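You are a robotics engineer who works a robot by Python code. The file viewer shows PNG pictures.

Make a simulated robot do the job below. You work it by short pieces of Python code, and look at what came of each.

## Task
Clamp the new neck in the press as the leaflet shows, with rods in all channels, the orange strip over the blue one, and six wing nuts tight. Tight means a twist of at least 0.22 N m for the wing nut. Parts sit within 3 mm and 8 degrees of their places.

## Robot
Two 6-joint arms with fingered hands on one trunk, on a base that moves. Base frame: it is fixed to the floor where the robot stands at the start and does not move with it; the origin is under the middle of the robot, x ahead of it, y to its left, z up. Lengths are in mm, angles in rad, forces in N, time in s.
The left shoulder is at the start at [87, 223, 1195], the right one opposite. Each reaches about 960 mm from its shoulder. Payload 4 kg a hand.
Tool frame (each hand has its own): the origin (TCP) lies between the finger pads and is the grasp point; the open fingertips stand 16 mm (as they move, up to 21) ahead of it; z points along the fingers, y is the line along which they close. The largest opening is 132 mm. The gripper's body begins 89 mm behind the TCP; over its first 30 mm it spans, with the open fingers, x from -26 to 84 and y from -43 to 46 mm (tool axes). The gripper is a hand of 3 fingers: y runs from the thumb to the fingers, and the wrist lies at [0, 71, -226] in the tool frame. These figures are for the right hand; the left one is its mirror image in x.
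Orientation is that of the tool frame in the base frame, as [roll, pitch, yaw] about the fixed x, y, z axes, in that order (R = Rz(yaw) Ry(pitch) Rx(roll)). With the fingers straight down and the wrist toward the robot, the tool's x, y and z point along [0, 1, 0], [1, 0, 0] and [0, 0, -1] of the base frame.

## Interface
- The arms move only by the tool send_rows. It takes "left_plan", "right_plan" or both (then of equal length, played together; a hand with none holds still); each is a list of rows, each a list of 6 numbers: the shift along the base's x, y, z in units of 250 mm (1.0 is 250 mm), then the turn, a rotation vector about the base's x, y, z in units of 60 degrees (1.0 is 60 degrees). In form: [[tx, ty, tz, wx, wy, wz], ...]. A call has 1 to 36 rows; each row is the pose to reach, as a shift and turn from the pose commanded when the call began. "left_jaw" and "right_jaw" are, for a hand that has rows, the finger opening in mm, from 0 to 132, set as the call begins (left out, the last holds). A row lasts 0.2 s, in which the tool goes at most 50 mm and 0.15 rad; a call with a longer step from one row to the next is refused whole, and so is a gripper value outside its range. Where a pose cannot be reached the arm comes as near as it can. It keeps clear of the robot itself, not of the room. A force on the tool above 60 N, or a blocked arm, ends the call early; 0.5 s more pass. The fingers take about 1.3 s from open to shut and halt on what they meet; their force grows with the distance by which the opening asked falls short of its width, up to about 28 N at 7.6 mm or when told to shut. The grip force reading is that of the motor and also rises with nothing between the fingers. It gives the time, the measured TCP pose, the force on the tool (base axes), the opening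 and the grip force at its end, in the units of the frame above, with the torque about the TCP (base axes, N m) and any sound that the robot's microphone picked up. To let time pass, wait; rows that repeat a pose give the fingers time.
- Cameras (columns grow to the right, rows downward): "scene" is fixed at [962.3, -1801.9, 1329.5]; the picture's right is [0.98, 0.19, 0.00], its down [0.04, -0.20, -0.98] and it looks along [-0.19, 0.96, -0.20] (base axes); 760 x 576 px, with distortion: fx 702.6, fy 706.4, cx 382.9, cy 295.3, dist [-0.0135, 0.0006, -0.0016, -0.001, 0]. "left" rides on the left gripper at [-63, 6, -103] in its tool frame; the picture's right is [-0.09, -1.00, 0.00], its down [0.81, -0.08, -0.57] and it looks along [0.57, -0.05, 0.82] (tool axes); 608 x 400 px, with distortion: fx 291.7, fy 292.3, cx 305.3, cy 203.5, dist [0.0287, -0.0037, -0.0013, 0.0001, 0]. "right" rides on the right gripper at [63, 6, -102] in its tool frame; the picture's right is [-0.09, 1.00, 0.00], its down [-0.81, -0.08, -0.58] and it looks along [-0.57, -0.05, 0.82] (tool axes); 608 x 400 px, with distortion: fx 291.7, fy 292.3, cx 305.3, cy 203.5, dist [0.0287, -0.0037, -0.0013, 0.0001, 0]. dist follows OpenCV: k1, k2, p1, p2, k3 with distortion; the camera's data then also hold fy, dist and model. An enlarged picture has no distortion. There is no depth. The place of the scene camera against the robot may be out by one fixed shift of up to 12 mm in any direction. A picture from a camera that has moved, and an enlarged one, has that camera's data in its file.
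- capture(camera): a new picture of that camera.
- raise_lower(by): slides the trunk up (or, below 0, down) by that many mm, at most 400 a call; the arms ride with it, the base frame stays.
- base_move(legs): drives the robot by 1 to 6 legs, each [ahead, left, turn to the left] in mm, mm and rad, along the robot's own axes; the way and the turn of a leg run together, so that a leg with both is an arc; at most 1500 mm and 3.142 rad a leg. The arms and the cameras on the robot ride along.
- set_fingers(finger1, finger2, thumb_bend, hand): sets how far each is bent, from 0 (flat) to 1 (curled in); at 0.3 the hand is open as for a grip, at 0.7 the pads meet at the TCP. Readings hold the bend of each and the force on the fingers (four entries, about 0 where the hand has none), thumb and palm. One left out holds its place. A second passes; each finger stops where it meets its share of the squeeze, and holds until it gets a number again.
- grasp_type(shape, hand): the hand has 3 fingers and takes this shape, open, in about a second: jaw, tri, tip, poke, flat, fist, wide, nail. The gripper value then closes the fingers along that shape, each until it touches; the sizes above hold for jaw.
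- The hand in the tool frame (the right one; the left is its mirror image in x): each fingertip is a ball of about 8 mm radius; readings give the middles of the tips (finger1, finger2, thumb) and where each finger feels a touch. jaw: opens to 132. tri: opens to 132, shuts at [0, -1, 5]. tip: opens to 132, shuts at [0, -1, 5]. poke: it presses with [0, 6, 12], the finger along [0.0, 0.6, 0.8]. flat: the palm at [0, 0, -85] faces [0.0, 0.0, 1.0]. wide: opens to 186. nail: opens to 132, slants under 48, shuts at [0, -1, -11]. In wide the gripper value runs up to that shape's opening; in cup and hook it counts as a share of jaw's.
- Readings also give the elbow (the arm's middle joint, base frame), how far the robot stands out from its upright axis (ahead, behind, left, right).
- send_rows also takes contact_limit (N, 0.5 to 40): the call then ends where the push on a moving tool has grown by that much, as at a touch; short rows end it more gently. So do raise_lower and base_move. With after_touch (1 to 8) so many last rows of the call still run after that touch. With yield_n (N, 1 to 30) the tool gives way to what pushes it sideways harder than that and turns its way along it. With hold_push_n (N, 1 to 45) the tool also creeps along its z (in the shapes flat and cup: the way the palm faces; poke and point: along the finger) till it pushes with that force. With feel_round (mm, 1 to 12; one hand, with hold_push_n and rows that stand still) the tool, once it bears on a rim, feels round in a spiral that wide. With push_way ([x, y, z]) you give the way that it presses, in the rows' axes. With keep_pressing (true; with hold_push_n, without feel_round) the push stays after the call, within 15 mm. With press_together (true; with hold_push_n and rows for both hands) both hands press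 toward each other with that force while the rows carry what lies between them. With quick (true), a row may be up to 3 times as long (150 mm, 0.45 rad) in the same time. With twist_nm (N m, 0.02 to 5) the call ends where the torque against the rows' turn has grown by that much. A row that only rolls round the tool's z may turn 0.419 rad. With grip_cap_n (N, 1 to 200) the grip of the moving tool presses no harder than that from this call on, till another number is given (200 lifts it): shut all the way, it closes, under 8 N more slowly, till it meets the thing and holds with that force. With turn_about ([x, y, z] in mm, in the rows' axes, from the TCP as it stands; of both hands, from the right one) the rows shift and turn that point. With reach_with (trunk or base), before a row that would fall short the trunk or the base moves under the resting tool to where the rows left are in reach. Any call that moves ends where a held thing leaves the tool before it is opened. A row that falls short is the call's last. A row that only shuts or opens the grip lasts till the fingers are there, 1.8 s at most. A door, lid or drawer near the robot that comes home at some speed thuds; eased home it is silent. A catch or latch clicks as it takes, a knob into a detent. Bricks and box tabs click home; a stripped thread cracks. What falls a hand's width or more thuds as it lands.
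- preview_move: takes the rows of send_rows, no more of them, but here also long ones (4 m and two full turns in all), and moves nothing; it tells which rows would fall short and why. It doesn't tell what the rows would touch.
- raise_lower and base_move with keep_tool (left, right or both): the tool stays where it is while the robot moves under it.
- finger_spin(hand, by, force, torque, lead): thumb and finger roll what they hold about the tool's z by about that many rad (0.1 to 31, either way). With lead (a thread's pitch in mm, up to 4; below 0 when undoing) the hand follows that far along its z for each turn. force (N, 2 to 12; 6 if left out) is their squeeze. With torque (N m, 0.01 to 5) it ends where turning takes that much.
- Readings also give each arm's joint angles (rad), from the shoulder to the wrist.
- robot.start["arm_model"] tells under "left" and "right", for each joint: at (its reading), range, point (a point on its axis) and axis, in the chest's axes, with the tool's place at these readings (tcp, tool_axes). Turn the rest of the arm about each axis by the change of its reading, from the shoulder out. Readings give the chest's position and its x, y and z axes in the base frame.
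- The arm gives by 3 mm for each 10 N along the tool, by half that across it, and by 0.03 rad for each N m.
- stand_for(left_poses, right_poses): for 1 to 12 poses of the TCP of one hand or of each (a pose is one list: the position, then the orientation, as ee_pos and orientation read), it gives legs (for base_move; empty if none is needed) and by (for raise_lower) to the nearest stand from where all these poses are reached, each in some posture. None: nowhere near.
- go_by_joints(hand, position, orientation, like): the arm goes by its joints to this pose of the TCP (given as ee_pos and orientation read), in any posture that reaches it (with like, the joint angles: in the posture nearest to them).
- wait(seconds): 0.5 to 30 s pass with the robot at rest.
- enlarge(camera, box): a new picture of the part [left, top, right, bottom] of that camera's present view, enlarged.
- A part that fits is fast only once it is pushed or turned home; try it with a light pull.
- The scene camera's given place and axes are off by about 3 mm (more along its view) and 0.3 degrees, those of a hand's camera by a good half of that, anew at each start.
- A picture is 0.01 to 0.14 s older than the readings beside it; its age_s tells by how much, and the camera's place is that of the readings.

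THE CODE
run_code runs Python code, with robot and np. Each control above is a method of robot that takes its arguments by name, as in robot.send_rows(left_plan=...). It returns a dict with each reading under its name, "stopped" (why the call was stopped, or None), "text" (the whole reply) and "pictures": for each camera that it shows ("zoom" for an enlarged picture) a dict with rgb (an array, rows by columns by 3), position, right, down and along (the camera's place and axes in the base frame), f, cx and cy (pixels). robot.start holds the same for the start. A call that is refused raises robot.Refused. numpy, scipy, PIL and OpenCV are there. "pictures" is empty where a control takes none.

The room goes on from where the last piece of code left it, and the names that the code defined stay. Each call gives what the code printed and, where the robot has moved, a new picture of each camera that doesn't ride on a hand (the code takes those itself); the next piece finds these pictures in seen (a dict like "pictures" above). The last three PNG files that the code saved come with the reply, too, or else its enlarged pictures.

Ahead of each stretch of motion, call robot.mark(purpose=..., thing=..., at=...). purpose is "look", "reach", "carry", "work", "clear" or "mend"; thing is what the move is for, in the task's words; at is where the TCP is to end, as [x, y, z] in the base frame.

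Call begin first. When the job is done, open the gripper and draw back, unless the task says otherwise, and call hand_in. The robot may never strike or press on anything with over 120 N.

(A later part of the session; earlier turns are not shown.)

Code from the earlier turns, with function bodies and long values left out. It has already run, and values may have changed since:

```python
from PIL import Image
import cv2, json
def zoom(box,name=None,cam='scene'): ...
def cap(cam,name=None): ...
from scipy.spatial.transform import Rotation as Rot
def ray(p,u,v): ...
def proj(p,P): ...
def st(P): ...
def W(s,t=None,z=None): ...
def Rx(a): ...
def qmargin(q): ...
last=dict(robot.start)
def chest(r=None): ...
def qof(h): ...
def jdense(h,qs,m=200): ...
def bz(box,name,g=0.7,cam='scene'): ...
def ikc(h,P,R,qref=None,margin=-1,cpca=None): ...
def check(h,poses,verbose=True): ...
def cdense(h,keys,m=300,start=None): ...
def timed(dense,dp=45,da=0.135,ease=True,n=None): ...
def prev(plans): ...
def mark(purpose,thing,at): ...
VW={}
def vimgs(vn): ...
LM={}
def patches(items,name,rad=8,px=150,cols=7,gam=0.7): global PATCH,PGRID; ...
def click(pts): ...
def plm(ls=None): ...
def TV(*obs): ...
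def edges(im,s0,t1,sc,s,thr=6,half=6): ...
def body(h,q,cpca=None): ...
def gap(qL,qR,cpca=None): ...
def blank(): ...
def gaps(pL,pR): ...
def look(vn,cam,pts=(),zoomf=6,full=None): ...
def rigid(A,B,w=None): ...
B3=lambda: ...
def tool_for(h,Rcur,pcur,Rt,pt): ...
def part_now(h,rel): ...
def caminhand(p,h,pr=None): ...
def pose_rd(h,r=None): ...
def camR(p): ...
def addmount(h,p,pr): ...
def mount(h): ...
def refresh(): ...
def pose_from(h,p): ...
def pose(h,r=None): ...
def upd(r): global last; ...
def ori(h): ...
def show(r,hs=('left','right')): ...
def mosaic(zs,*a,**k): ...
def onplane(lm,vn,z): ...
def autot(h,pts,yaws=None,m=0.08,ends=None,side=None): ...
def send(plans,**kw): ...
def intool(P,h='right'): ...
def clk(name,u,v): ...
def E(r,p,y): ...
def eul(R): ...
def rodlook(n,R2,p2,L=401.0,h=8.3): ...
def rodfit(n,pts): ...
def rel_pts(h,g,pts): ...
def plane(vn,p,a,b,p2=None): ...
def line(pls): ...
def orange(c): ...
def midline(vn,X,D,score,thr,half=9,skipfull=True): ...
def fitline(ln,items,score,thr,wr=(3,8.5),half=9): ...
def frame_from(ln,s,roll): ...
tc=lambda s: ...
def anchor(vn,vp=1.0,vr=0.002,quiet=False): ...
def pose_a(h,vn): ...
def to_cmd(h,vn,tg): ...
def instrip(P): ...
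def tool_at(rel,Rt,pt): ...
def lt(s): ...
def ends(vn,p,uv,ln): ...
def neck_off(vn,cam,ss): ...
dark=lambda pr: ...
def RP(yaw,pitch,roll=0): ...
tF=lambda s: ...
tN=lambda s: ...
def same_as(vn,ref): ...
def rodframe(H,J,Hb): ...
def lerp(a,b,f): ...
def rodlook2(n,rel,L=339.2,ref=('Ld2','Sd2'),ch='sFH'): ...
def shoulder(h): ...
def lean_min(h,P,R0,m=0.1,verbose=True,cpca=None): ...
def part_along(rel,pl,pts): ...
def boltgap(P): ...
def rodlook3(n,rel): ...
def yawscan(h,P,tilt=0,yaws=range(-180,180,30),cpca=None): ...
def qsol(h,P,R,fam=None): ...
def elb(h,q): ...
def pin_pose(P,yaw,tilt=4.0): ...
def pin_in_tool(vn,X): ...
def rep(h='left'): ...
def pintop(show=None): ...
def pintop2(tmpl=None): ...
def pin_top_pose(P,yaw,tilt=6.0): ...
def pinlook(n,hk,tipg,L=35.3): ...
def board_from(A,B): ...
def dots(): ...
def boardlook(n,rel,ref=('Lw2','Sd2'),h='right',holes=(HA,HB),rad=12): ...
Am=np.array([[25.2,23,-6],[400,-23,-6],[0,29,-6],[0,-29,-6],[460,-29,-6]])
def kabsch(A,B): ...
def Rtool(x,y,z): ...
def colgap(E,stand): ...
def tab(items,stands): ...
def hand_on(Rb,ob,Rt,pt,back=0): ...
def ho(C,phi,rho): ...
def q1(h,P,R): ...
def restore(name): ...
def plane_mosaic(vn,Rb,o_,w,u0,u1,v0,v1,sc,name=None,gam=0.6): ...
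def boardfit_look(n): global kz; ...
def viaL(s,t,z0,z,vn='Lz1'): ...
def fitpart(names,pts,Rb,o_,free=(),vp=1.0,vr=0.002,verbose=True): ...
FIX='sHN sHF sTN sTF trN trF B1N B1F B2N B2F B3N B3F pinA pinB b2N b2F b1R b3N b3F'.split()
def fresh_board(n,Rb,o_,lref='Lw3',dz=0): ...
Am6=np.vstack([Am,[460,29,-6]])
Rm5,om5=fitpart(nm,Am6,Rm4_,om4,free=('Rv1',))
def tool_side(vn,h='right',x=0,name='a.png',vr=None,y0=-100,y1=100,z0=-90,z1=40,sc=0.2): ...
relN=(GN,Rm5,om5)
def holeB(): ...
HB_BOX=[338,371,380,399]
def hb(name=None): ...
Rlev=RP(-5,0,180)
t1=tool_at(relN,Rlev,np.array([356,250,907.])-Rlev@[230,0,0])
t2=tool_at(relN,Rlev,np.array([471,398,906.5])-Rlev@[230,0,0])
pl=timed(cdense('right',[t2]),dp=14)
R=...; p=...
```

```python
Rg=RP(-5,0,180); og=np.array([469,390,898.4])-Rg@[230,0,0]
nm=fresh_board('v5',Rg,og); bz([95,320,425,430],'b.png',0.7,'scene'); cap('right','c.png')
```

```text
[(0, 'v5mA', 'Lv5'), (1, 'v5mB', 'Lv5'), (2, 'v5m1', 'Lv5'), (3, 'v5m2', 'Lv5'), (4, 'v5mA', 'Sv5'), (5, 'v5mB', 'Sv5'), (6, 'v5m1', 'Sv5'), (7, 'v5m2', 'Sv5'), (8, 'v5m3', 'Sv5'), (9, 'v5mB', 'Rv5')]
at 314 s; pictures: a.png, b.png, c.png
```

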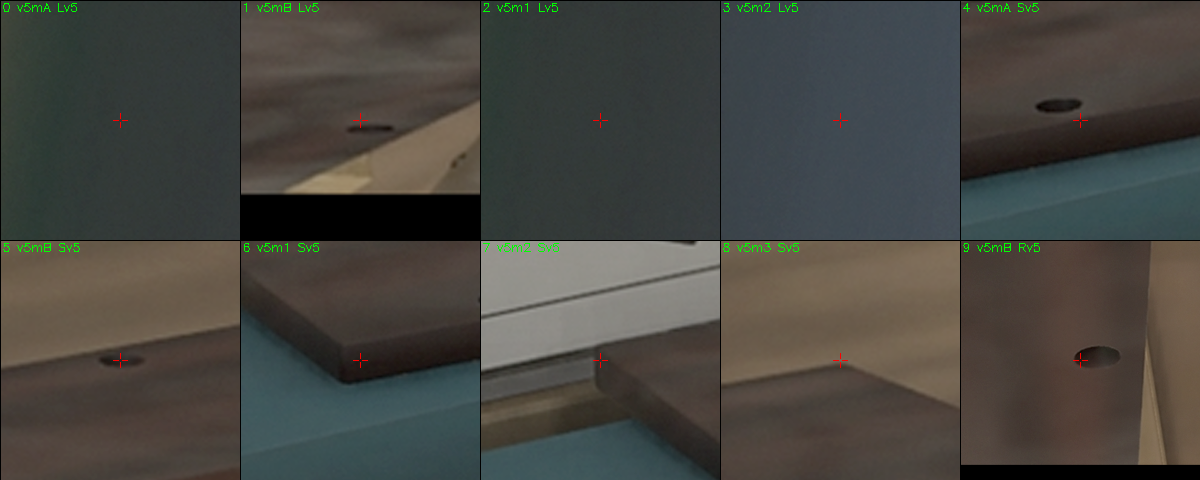

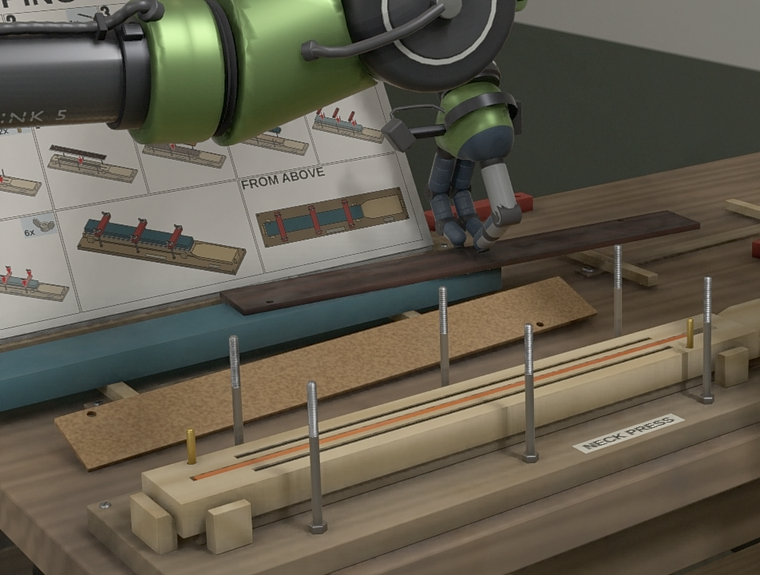

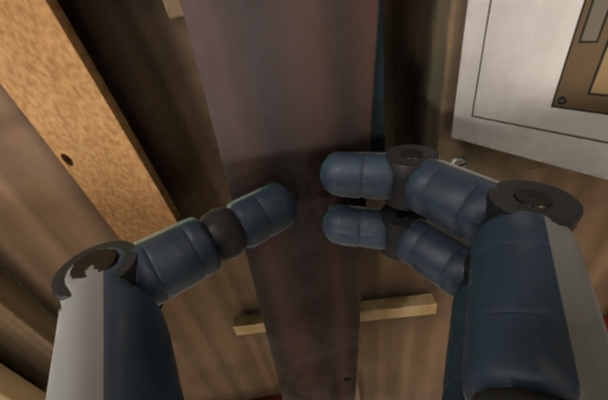

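```python
click([(370,129),(1059,105),(122,361),(343,346),(594,347),(845,365),(1097,357)])
for k,a in zip(nm,Am6): pass
pts=[]
for k in ('mA','mB','m1','m2','m3'): pts.append(onplane('v5'+k,'Sv5',904.4))
Rc,oc=kabsch(Am,np.array(pts)); print(np.rad2deg(Rot.from_matrix(Rc@Rx(np.pi)).as_euler('ZYX')),oc, onplane('v5mB','Rv5',904.4), onplane('v5mB','Lv5',904.4),pts[1])
yawC=np.rad2deg(np.arctan2(Rc[1,0],Rc[0,0])); Rc=RP(yawC,0,180); oc[2]=898.4
print('u at caul end',(483.5-oc[0])/Rc[0,0],'centre',Rc@[230,0,0]+oc)
look('Rv5','right',[W(Rc@[u,v,-6]+oc) for u in range(180,330,18) for v in (-29,29)])
im=plane_mosaic('Rv5',Rc,oc,-6,170,330,-45,45,0.125,'a.png')
```

```text
res [1.3 0.6 0.8 1.2 1.5]
[-6.1  0.  -0. ] [240.5 416.9 898.4] [640.  400.4 904.4] [645.8 401.2 904.4] [640.3 397.5 904.4]
u at caul end 244.3365608772622 centre [469.2 392.4 898.4]
at 314 s; pictures: a.png
```

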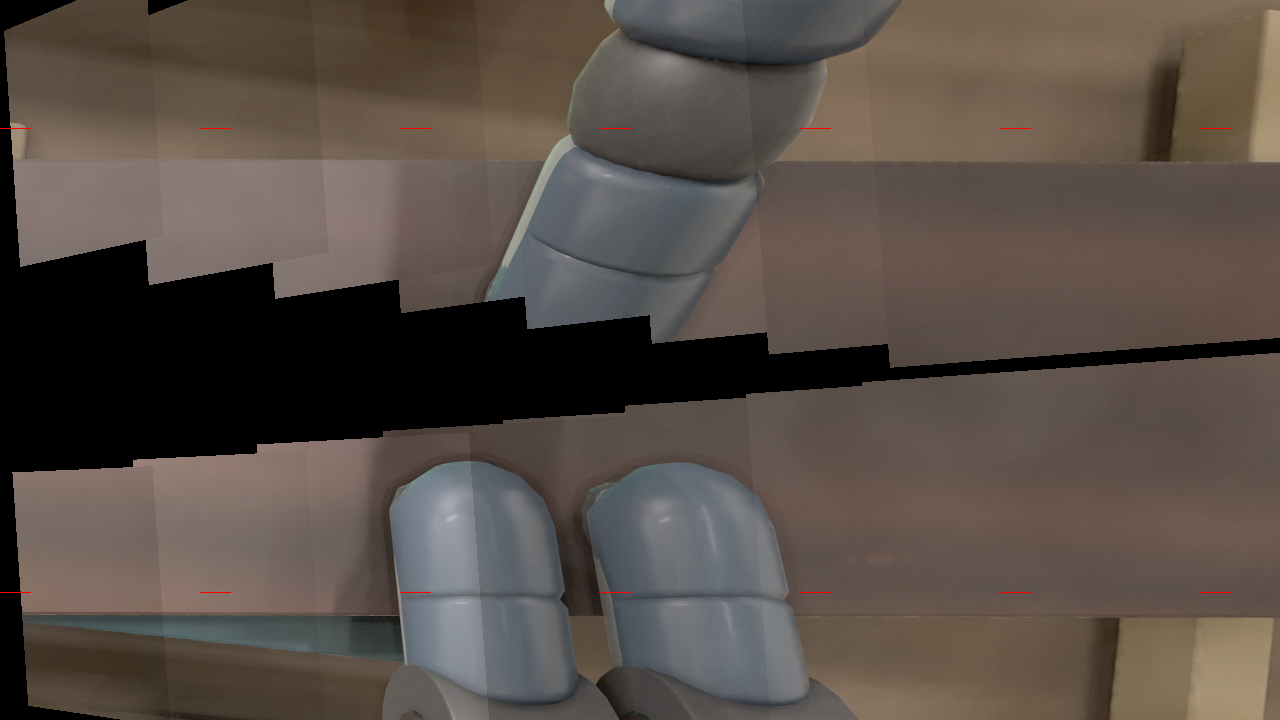

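```python
oc=oc+Rc@[0,-3.2,0]
RtR=np.stack([[-1,0,0],[0,-1,0],[0,0,1.]],1)@Rx(-np.deg2rad(1.1)); ptR=np.array([268,-0.5,-6.7])
mark('mend','fretboard',hand_on(Rc,oc,RtR,ptR)[0])
hv=hand_on(Rc,oc,RtR@Rx(-np.deg2rad(3)),ptR,24); print(st(hv[0]))
p,R=pose('right'); pl=timed(cdense('right',[(p+[0,0,10],R),hv]),dp=20); check('right',pl)
if prev({'right':pl+[hand_on(Rc,oc,RtR,ptR)]}):
    r=send({'right':pl}); upd(robot.grasp_type(shape='jaw',hand='right'))
    nm=fresh_board('v6',Rc,oc)
    look('Rv6','right',[LM[k] for k in ('u3','u4','b2N','b2F')]+[W(Rc@[u,v,-6]+oc) for u in range(220,350,18) for v in (-29,29)])
    patches([(k,'Rv6') for k in ('u3','u4','b2N','b2F','v6mB','v6m3','v6m4')]+[(k,'Sv6') for k in ('v6mA','v6mB','v6m1','v6m3','v6m4')],'a.png',rad=10,px=200,cols=6); cap('right','b.png')
```

```text
[507.2 390.3 929. ]
  right: 4 rows, min margin 0.02 at 3, max dq 0.23, elbow z>= 1223, end q [-0.55, 0.51, 0.0, 0.99, 0.4, -1.99, 0.72]
every row is in reach
t 315.1 stopped: None base [ 581.7 -113.6] 0.1 chest z 1530.0
  right [506.21, 389.58, 930.9] yaw/tilt/side [-5.86, 4.02, -0.12] F [0.4, 0.5, 0.4] T [0.03, 0.03, 0.0] w 0.0 gf 24.4 q [-0.55, 0.51, 0.0, 0.99, 0.4, -1.99, 0.72]
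  >> ["right joints allow a turn about the tool's z of: [2.269, 0.0]"]
   miss right [-1.03, -0.76, 1.86] mrad [-1.2, 2.3, 4.4]
[(0, 'v6mA', 'Lv6'), (1, 'v6mB', 'Lv6'), (2, 'v6m1', 'Lv6'), (3, 'v6m2', 'Lv6'), (4, 'v6mA', 'Sv6'), (5, 'v6mB', 'Sv6'), (6, 'v6m1', 'Sv6'), (7, 'v6m2', 'Sv6'), (8, 'v6m3', 'Sv6'), (9, 'v6mB', 'Rv6'), (10, 'v6m3', 'Rv6'), (11, 'v6m4', 'Rv6')]
at 317 s; pictures: scene, a.png, b.png
```

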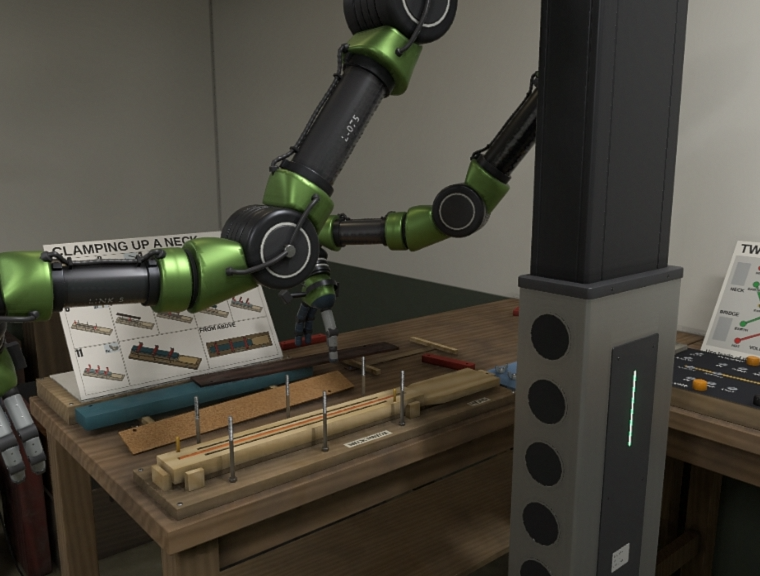

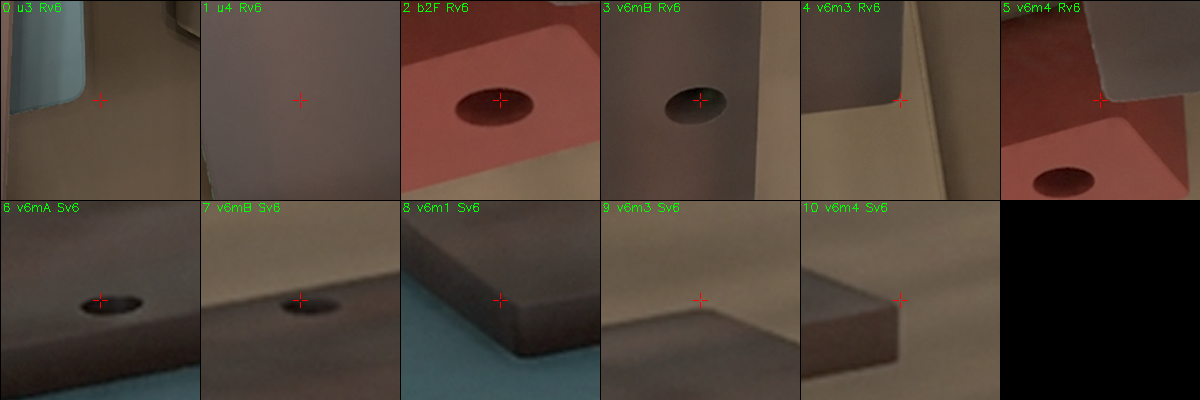

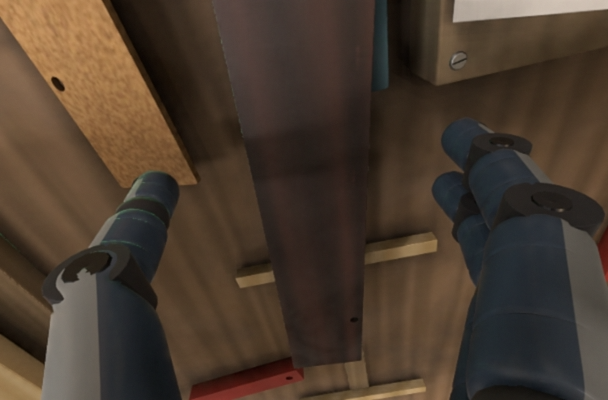

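```python
click([(494,107),(696,106),(901,103),(1107,102),(111,305),(310,306),(520,308),(706,308),(899,303),(86,99)])
FIX+=['u3']
Rc2,oc2=fitpart(nm,Am6,Rc,oc,free=('Rv6',)); print(np.rad2deg(Rot.from_matrix(Rc2@Rx(np.pi)).as_euler('ZYX')),oc2,Rc2@[268,0,0]+oc2)
im=plane_mosaic('Rv6',Rc2,oc2,-6,200,340,-45,45,0.1,'a.png')
print(st(pose_a('right','Rv6')[0]))
p=vimgs('Rv6')[0]; o,d=ray(p,198,184); o=st(o); d=B3().T@d; print('cork corner',o+d*(886-o[2])/d[2])
```

```text
res [1.9, 0.4, 1.2, -1.0, -0.8, -0.5, -0.9, -0.5, 0.3, -0.2, -0.1, -1.1, -1.6, 0.3, 2.2, 0.6, -0.3, 0.1, 0.3, 0.6] {'Rv6': [1.56, -0.22, 0.47]}
[-5.9  0.   0.1] [242.4 419.6 897.6] [509.  392.  897.5]
[506.7 390.8 930.5]
cork corner [516.5 329.  886. ]
at 317 s; pictures: a.png
```

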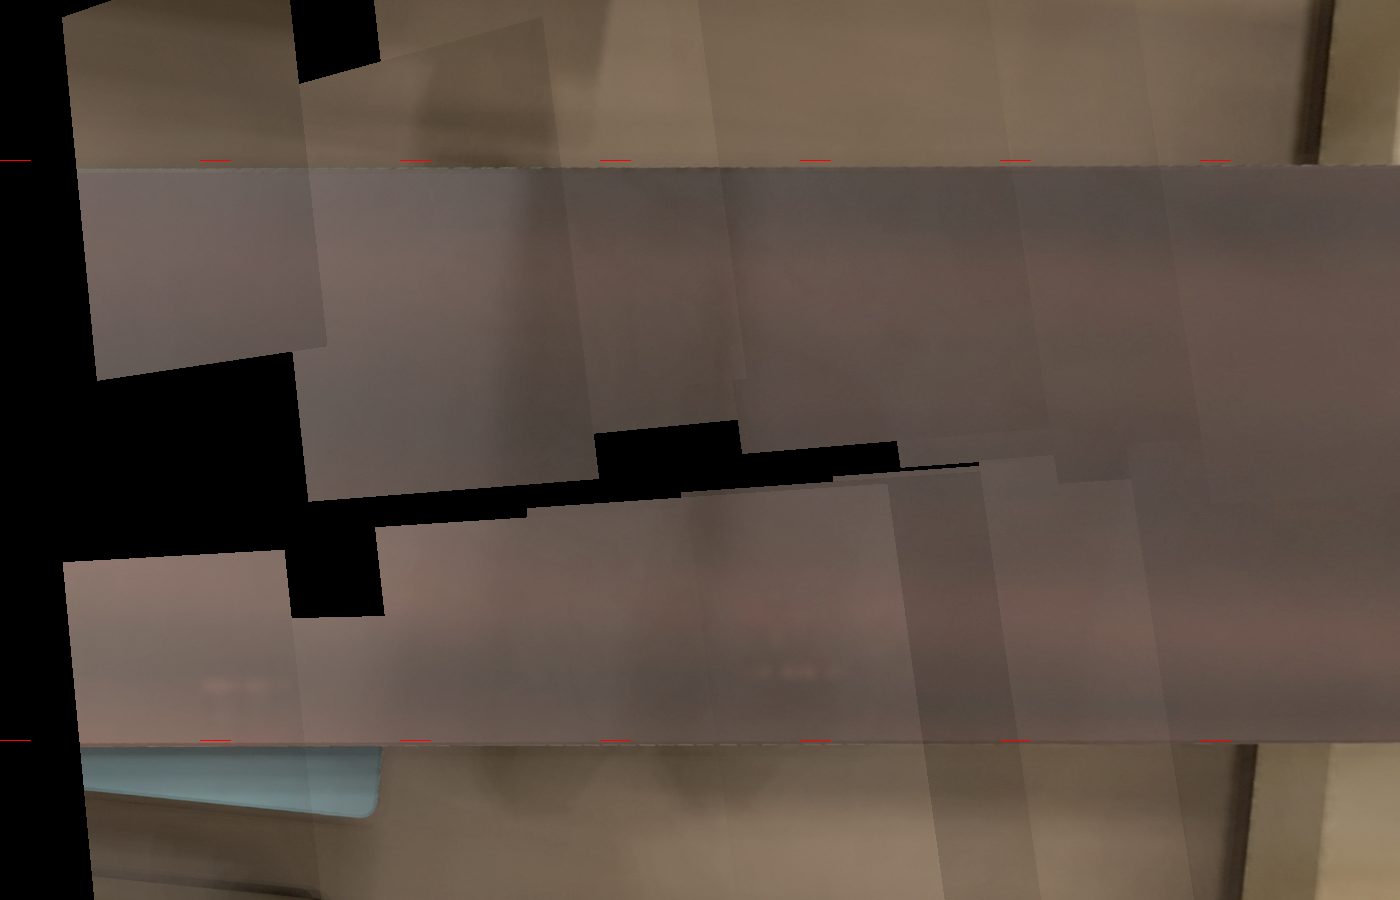

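```python
oc2=oc2+Rc2@[0,-0.55,0]; ptR=np.array([264,-0.5,-6.7])
a=to_cmd('right','Rv6',hand_on(Rc2,oc2,RtR@Rx(-np.deg2rad(2)),ptR,20))
pl=[lerp(pose('right'),a,f) for f in (0.33,0.67,1)]+[to_cmd('right','Rv6',hand_on(Rc2,oc2,RtR@Rx(-np.deg2rad(k/10)),ptR,k)) for k in (16,12,8,4,1.5,0)]; check('right',pl)
r=send({'right':pl},right_jaw=67,contact_limit=2); rep('right')
look('Rv7','right',[LM[k] for k in ('u3','v6mB')]+[W(Rc2@[u,v,-6]+oc2) for u in range(210,350,15) for v in (-29,29)])
im=plane_mosaic('Rv7',Rc2,oc2,-6,200,340,-50,50,0.1,'a.png')
p=cap('scene'); u,v=proj(p,pose('right')[0]); bz([int(u-30),int(v-26),int(u+30),int(v+19)],'b.png',0.55,'scene')
```

```text
right: 9 rows, min margin 0.02 at 0, max dq 0.03, elbow z>= 1224, end q [-0.54, 0.59, 0.0, 0.77, 0.41, -1.91, 0.66]
t 319.4 stopped: None base [ 581.7 -113.6] 0.1 chest z 1530.0
  right [505.82, 389.69, 904.57] yaw/tilt/side [-5.85, 1.76, 0.1] F [0.0, 0.0, -0.4] T [-0.01, 0.04, -0.03] w 66.6 gf 0.2 q [-0.54, 0.58, 0.0, 0.79, 0.4, -1.91, 0.67]
  >> ["right joints allow a turn about the tool's z of: [2.269, -3.665]"]
   miss right [1.03, -2.31, -0.06] mrad [9.0, -2.5, -1.5]
319.4 [0.5, 0.5, 0.5] [[11.7, 41.1, 5.3], [-12.8, 41.2, 5.6], [-0.1, -43.4, 4.0]] None [0.0, 0.0, 0.1, 0.1, 0.0, 0.0] [0.0, 0.0, -0.4]
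at 319 s; pictures: scene, a.png, b.png
```

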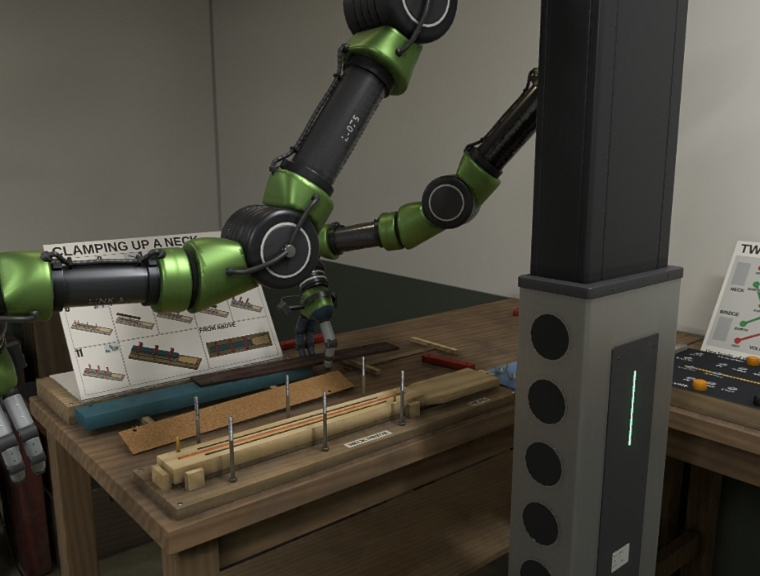

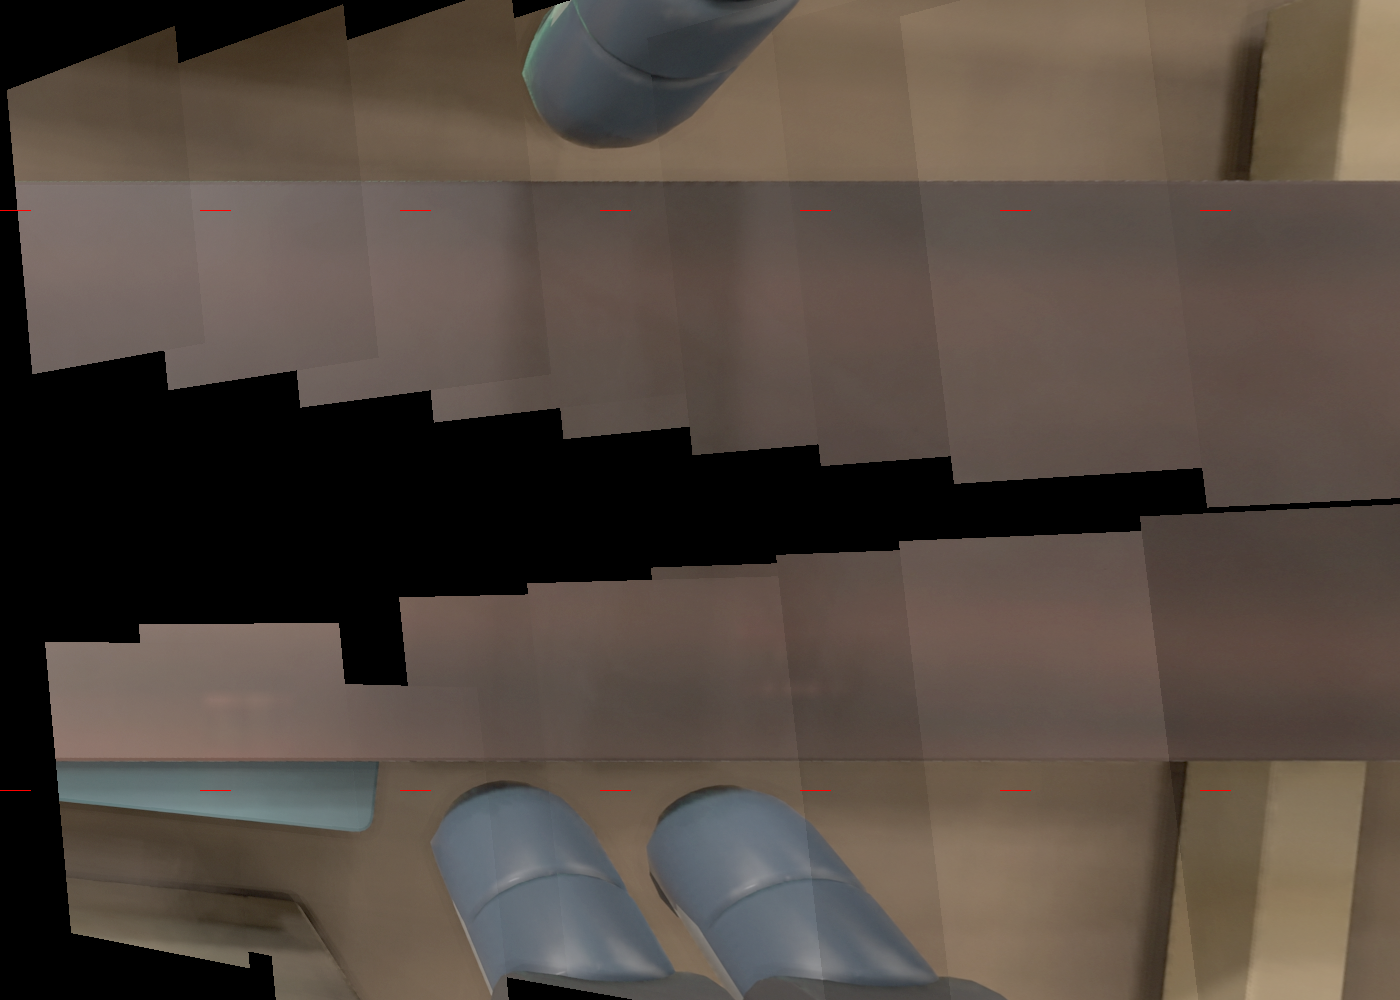

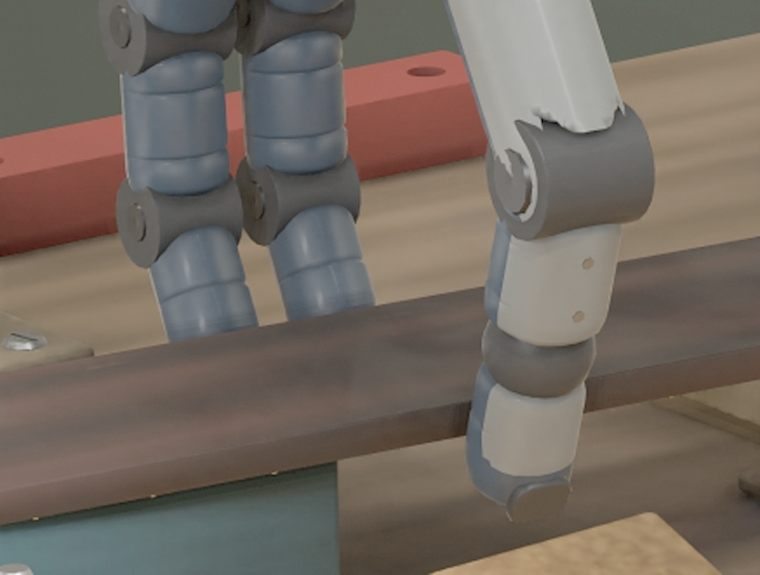

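```python
p,R=pose('right')
r=send({'right':[(p,R)]*4},right_jaw=0,grip_cap_n=25); rep('right')
upd(robot.wait(seconds=0.5)); rep('right')
HB_BOX=[325,335,385,375]
look('Rv8','right',[LM[k] for k in ('u3','v6mB','v6m3','v6m4')]+[W(Rc2@[u,v,-6]+oc2) for u in range(210,350,15) for v in (-29,29)])
im=plane_mosaic('Rv8',Rc2,oc2,-6,200,340,-50,50,0.125,'a.png'); cap('right','b.png')
```

```text
t 320.8 stopped: None base [ 581.8 -113.7] 0.1 chest z 1530.0
  right [505.75, 389.73, 904.25] yaw/tilt/side [-5.81, 1.79, 0.1] F [-0.1, 0.3, -0.8] T [-0.02, -0.01, 0.01] w 52.4 gf 25.0 q [-0.54, 0.58, 0.0, 0.79, 0.4, -1.91, 0.67]
  >> ["right joints allow a turn about the tool's z of: [2.269, -3.665]"]
   miss right [-0.07, 0.04, -0.32] mrad [0.4, 0.1, 0.8]
320.8 [0.54, 0.54, 0.54] [[11.7, 35.0, 4.6], [-11.9, 34.8, 5.1], [-0.5, -34.1, 2.9]] [[11.0, 29.6, 5.4], [-11.2, 30.8, 5.1], [-0.1, -28.1, 4.4]] [12.4, 12.6, 0.1, 0.0, 25.1, 0.0] [-0.3, 0.1, -0.8]
321.3 [0.54, 0.54, 0.54] [[11.7, 35.0, 4.6], [-11.9, 34.8, 5.1], [-0.5, -34.1, 2.9]] [[12.4, 29.6, 5.5], [-11.0, 30.1, 4.8], [-0.1, -28.0, 3.6]] [12.5, 12.6, 0.0, 0.0, 25.3, 0.1] [0.5, -0.3, 0.2]
at 321 s; pictures: scene, a.png, b.png
```

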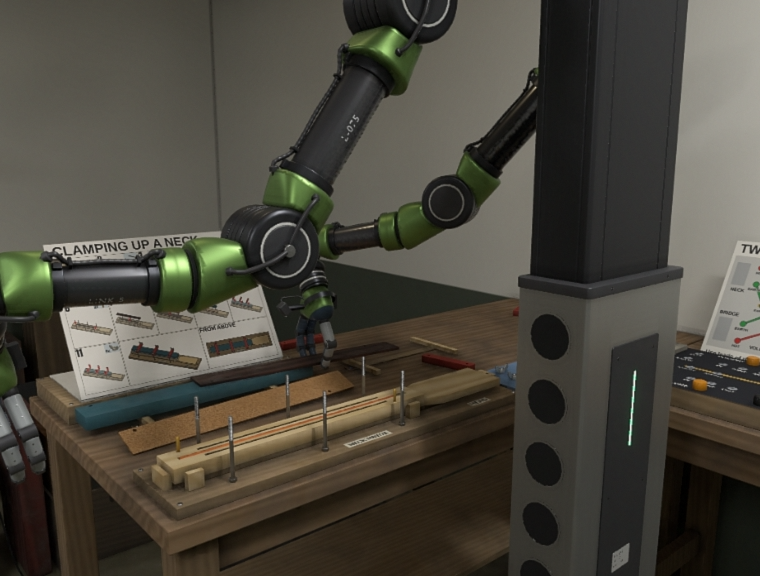

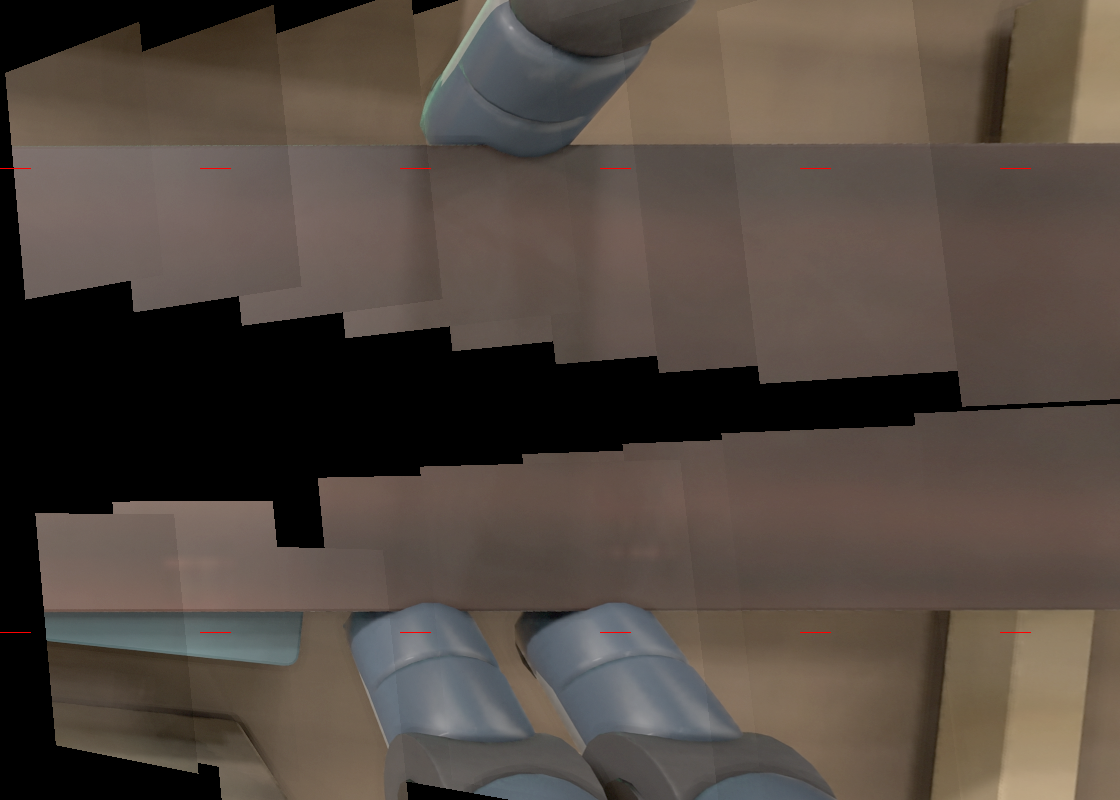

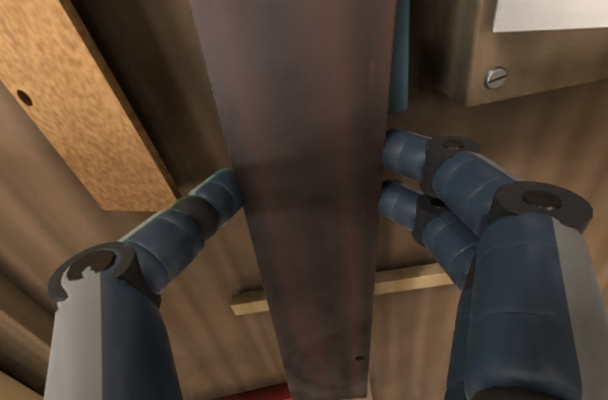

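```python
P0,R0=pose('right'); B=B3()
relR=((P0,R0),Rc2,oc2+Rc2@[0,2.9,0])
Rt_=Rc2.T@B.T@R0; pt_=Rc2.T@(st(P0)-relR[2]); print(pt_,np.rad2deg(Rot.from_matrix(RtR.T@Rt_).as_rotvec()))
p=vimgs('Rv8')[0]; ps=vimgs('Sv6')[0]
print('leaflet lower right',TV(('Rv8',p,492,31),('Sv6',ps,283,357)))
for uv in ((243,230),(44,245),(80,398)):
    o,d=ray(ps,*uv); o=st(o); d=B.T@d; print(uv,[(t,(o+d*(t-o[1])/d[1]).round(0).tolist()) for t in (470,540,600)])
def mon(h='right',rel=None,w=-6,us=(-45,-30,35,55,80,110),sg=1):
    "width and centre of the held board at stations along it, from the hand's own camera"
    Rb,o=part_now(h,rel); u0=(Rb.T@(st(pose(h)[0])-o))[0]; vn='mon%d'%len(VW); out=[]
    look(vn,h,[W(Rb@[u0+u,v,w]+o) for u in us for v in (-29,29)],zoomf=5)
    for u in us:
        im=plane_mosaic(vn,Rb,o,w,u0+u-3,u0+u+3,-35,35,0.05).astype(float); pr=im.mean(1); g=np.linalg.norm(np.diff(cv2.GaussianBlur(pr[:,None,:],(1,0),sigmaX=0.1,sigmaY=2)[:,0],axis=0),axis=1); g[(pr.sum(1)[1:]==0)|(pr.sum(1)[:-1]==0)]=0
        vs=35-(np.arange(len(g))+0.5)*0.05; e=[vs[m][np.argmax(g[m])] for m in (abs(vs-29)<3,abs(vs+29)<3)]
        cz=abs((Rb.T@(st(vimgs(vn)[0]['position'])-o))[2]-w); wd=e[0]-e[1]; out.append((u,round(float(cz*(58/wd-1)),2),round(float((e[0]+e[1])/2),2)))
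    del VW[vn]; print('   (station, farther by, centre):',out); return out
m0=mon('right',relR)
```

```text
[265.    0.2  -6.8] [-0.5 -0.1 -0.1]
leaflet lower right ([460.32, 450.84, 904.17], [1.76, 1.76])
(243, 230) [(470, [386.0, 470.0, 1175.0]), (540, [425.0, 540.0, 1167.0]), (600, [459.0, 600.0, 1159.0])]
(44, 245) [(470, [10.0, 470.0, 1177.0]), (540, [29.0, 540.0, 1168.0]), (600, [44.0, 600.0, 1161.0])]
(80, 398) [(470, [46.0, 470.0, 900.0]), (540, [66.0, 540.0, 876.0]), (600, [83.0, 600.0, 856.0])]
   (station, farther by, centre): [(-45, -0.52, -0.18), (-30, -0.52, -0.13), (35, -0.43, 0.05), (55, -0.78, 0.1), (80, -0.43, 0.15), (110, -0.09, -0.0)]
at 321 s; pictures: 1776_zoom.png, 1777_zoom.png, 1778_zoom.png
```

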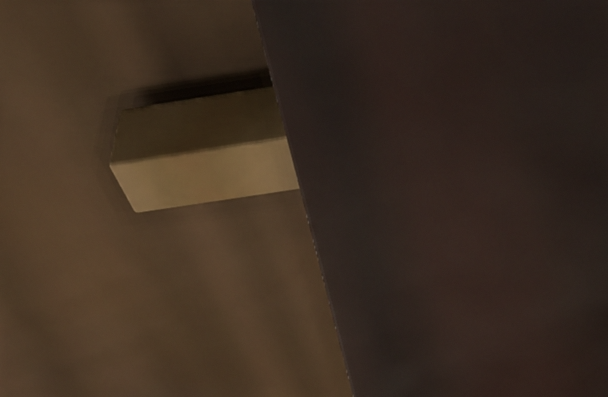

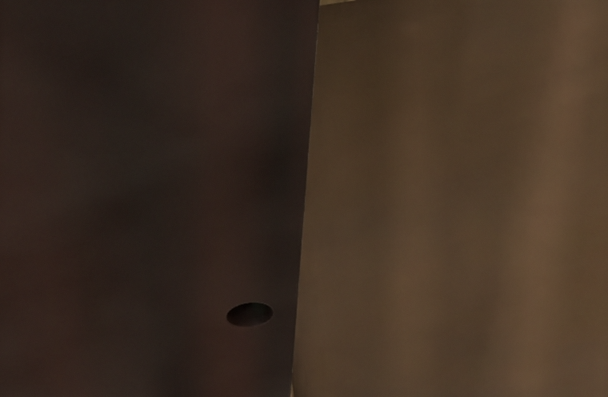

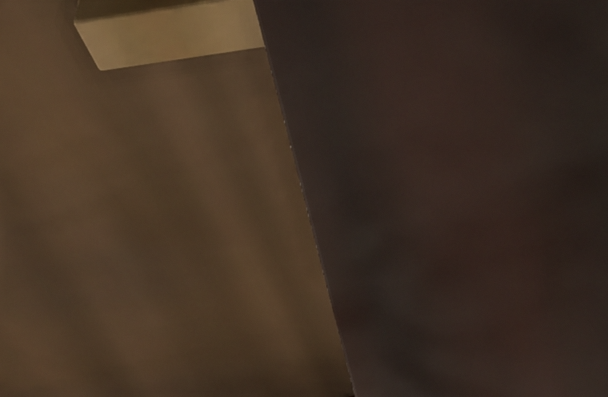

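```python
mark('mend','fretboard',W(600,256,1190))
upd(robot.raise_lower(by=52)); show(last); rep('right')
m1=mon('right',relR); cap('scene','a.png')
cp,ca=chest()
RtL=np.stack([[1,0,0],[0,-1,0],[0,0,-1.]],1)@Rx(-np.deg2rad(1.2)); ptL=np.array([198,-0.5,-3+4.3-0.5])
Rho_,oho=ho((600,280,1175),0,0)
tR=tool_at(relR,Rho_,oho); qR=q1('right',*tR); print(st(tR[0]),qR.round(2),qmargin(qR))
def leafgap(P):
    n=np.array([-1,0.582])/np.hypot(1,0.582); d=(P[:,1]-451)*n[0]+(P[:,2]-904)*n[1]
    ds=np.maximum(np.maximum(P[:,0]-465,30-P[:,0]),0); dz=np.maximum(P[:,2]-1165,0); return np.sqrt(np.maximum(d,0)**2+ds**2+dz**2).min()
def armgap(h,q,P,skip=3):
    A_=body(h,q)[:-skip] if skip else body(h,q); X=W(np.zeros(3))+P@B3().T; return (np.linalg.norm(X[:,None]-A_[None,:,:3],axis=2)-A_[None,:,3]).min()
BP=[(u,v,w) for v in (-29,29) for w in (-6,0) for u in np.linspace(0,460,24)]
def audit(h,rel,pl,other=None,BP=BP,every=2):
    A_=part_along(rel,pl,BP); q=qof(h); ho_='left' if h=='right' else 'right'; qo=qof(ho_)
    for i,((p,R),a) in enumerate(zip(pl,A_)):
        q=ikc(h,p,R,q)
        if other: qo=ikc(ho_,*other[min(i,len(other)-1)],qo)
        if i%every==0 or i==len(pl)-1: print(i,st(p).round(0),'low',round(a[:,2].min()),'leaf',round(leafgap(a)),'bolt',round(boltgap(a)),'own',round(armgap(h,q,a)),'other',round(armgap(ho_,qo,a,0)),'m',round(qmargin(q),2))
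dn,Q=jdense('right',[qR]); pl=timed(dn,dp=25,da=0.08); audit('right',relR,pl)
```

```text
t 322.6 stopped: None base [ 581.8 -113.7] 0.1 chest z 1580.6
  left [-139.16, 99.53, 1023.44] yaw/tilt/side [179.99, -0.02, -12.2] F [-0.1, 0.3, -0.2] T [-0.03, 0.01, 0.0] w 59.1 gf 0.1 q [1.47, 0.48, 0.0, 1.15, 0.72, -1.7, 1.82]
  right [505.69, 392.91, 954.86] yaw/tilt/side [-5.8, 1.25, 0.08] F [0.2, 0.2, -1.0] T [-0.0, -0.03, 0.01] w 52.4 gf 25.2 q [-0.54, 0.59, 0.0, 0.78, 0.4, -1.91, 0.66]
322.6 [0.54, 0.54, 0.54] [[11.7, 35.0, 4.6], [-11.9, 34.8, 5.1], [-0.5, -34.1, 2.9]] [[12.1, 29.5, 4.2], [-11.0, 29.9, 5.0], [-0.7, -28.2, 4.3]] [12.4, 13.3, 0.1, 0.0, 25.7, 0.0] [0.0, 0.3, -1.0]
   (station, farther by, centre): [(-45, 1.68, -0.25), (-30, 1.59, 0.02), (35, -2.05, 0.12), (55, -3.04, 0.17), (80, -4.17, 0.27), (110, -5.75, 0.47)]
[ 603.8  245.  1175.2] [ 0.1 -0.2  0.   1.6  2.2 -1.8  1.5] 0.24049396442529036
0 [507. 389. 952.] low 941 leaf 20 bolt 212 own 73 other 436 m 0.11
2 [512. 375. 946.] low 920 leaf 9 bolt 202 own 73 other 445 m 0.12
4 [515. 362. 944.] low 905 leaf 0 bolt 191 own 73 other 455 m 0.13
6 [518. 349. 947.] low 897 leaf 0 bolt 178 own 73 other 462 m 0.14
8 [520. 338. 953.] low 895 leaf 0 bolt 164 own 73 other 466 m 0.14
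10 [523. 327. 963.] low 899 leaf 0 bolt 151 own 73 other 466 m 0.15
12 [526. 316. 977.] low 910 leaf 0 bolt 138 own 73 other 460 m 0.16
14 [531. 307. 995.] low 928 leaf 0 bolt 129 own 73 other 448 m 0.17
16 [ 537.  298. 1017.] low 952 leaf 0 bolt 128 own 74 other 432 m 0.18
18 [ 544.  289. 1043.] low 982 leaf 11 bolt 137 own 74 other 412 m 0.2
20 [ 555.  280. 1072.] low 1017 leaf 43 bolt 152 own 74 other 392 m 0.21
22 [ 568.  271. 1104.] low 1057 leaf 77 bolt 167 own 74 other 375 m 0.22
24 [ 584.  260. 1138.] low 1100 leaf 112 bolt 195 own 74 other 366 m 0.23
26 [ 601.  250. 1169.] low 1139 leaf 143 bolt 225 own 74 other 362 m 0.24
27 [ 604.  248. 1175.] low 1146 leaf 149 bolt 231 own 74 other 361 m 0.24
at 323 s; pictures: scene, a.png
```

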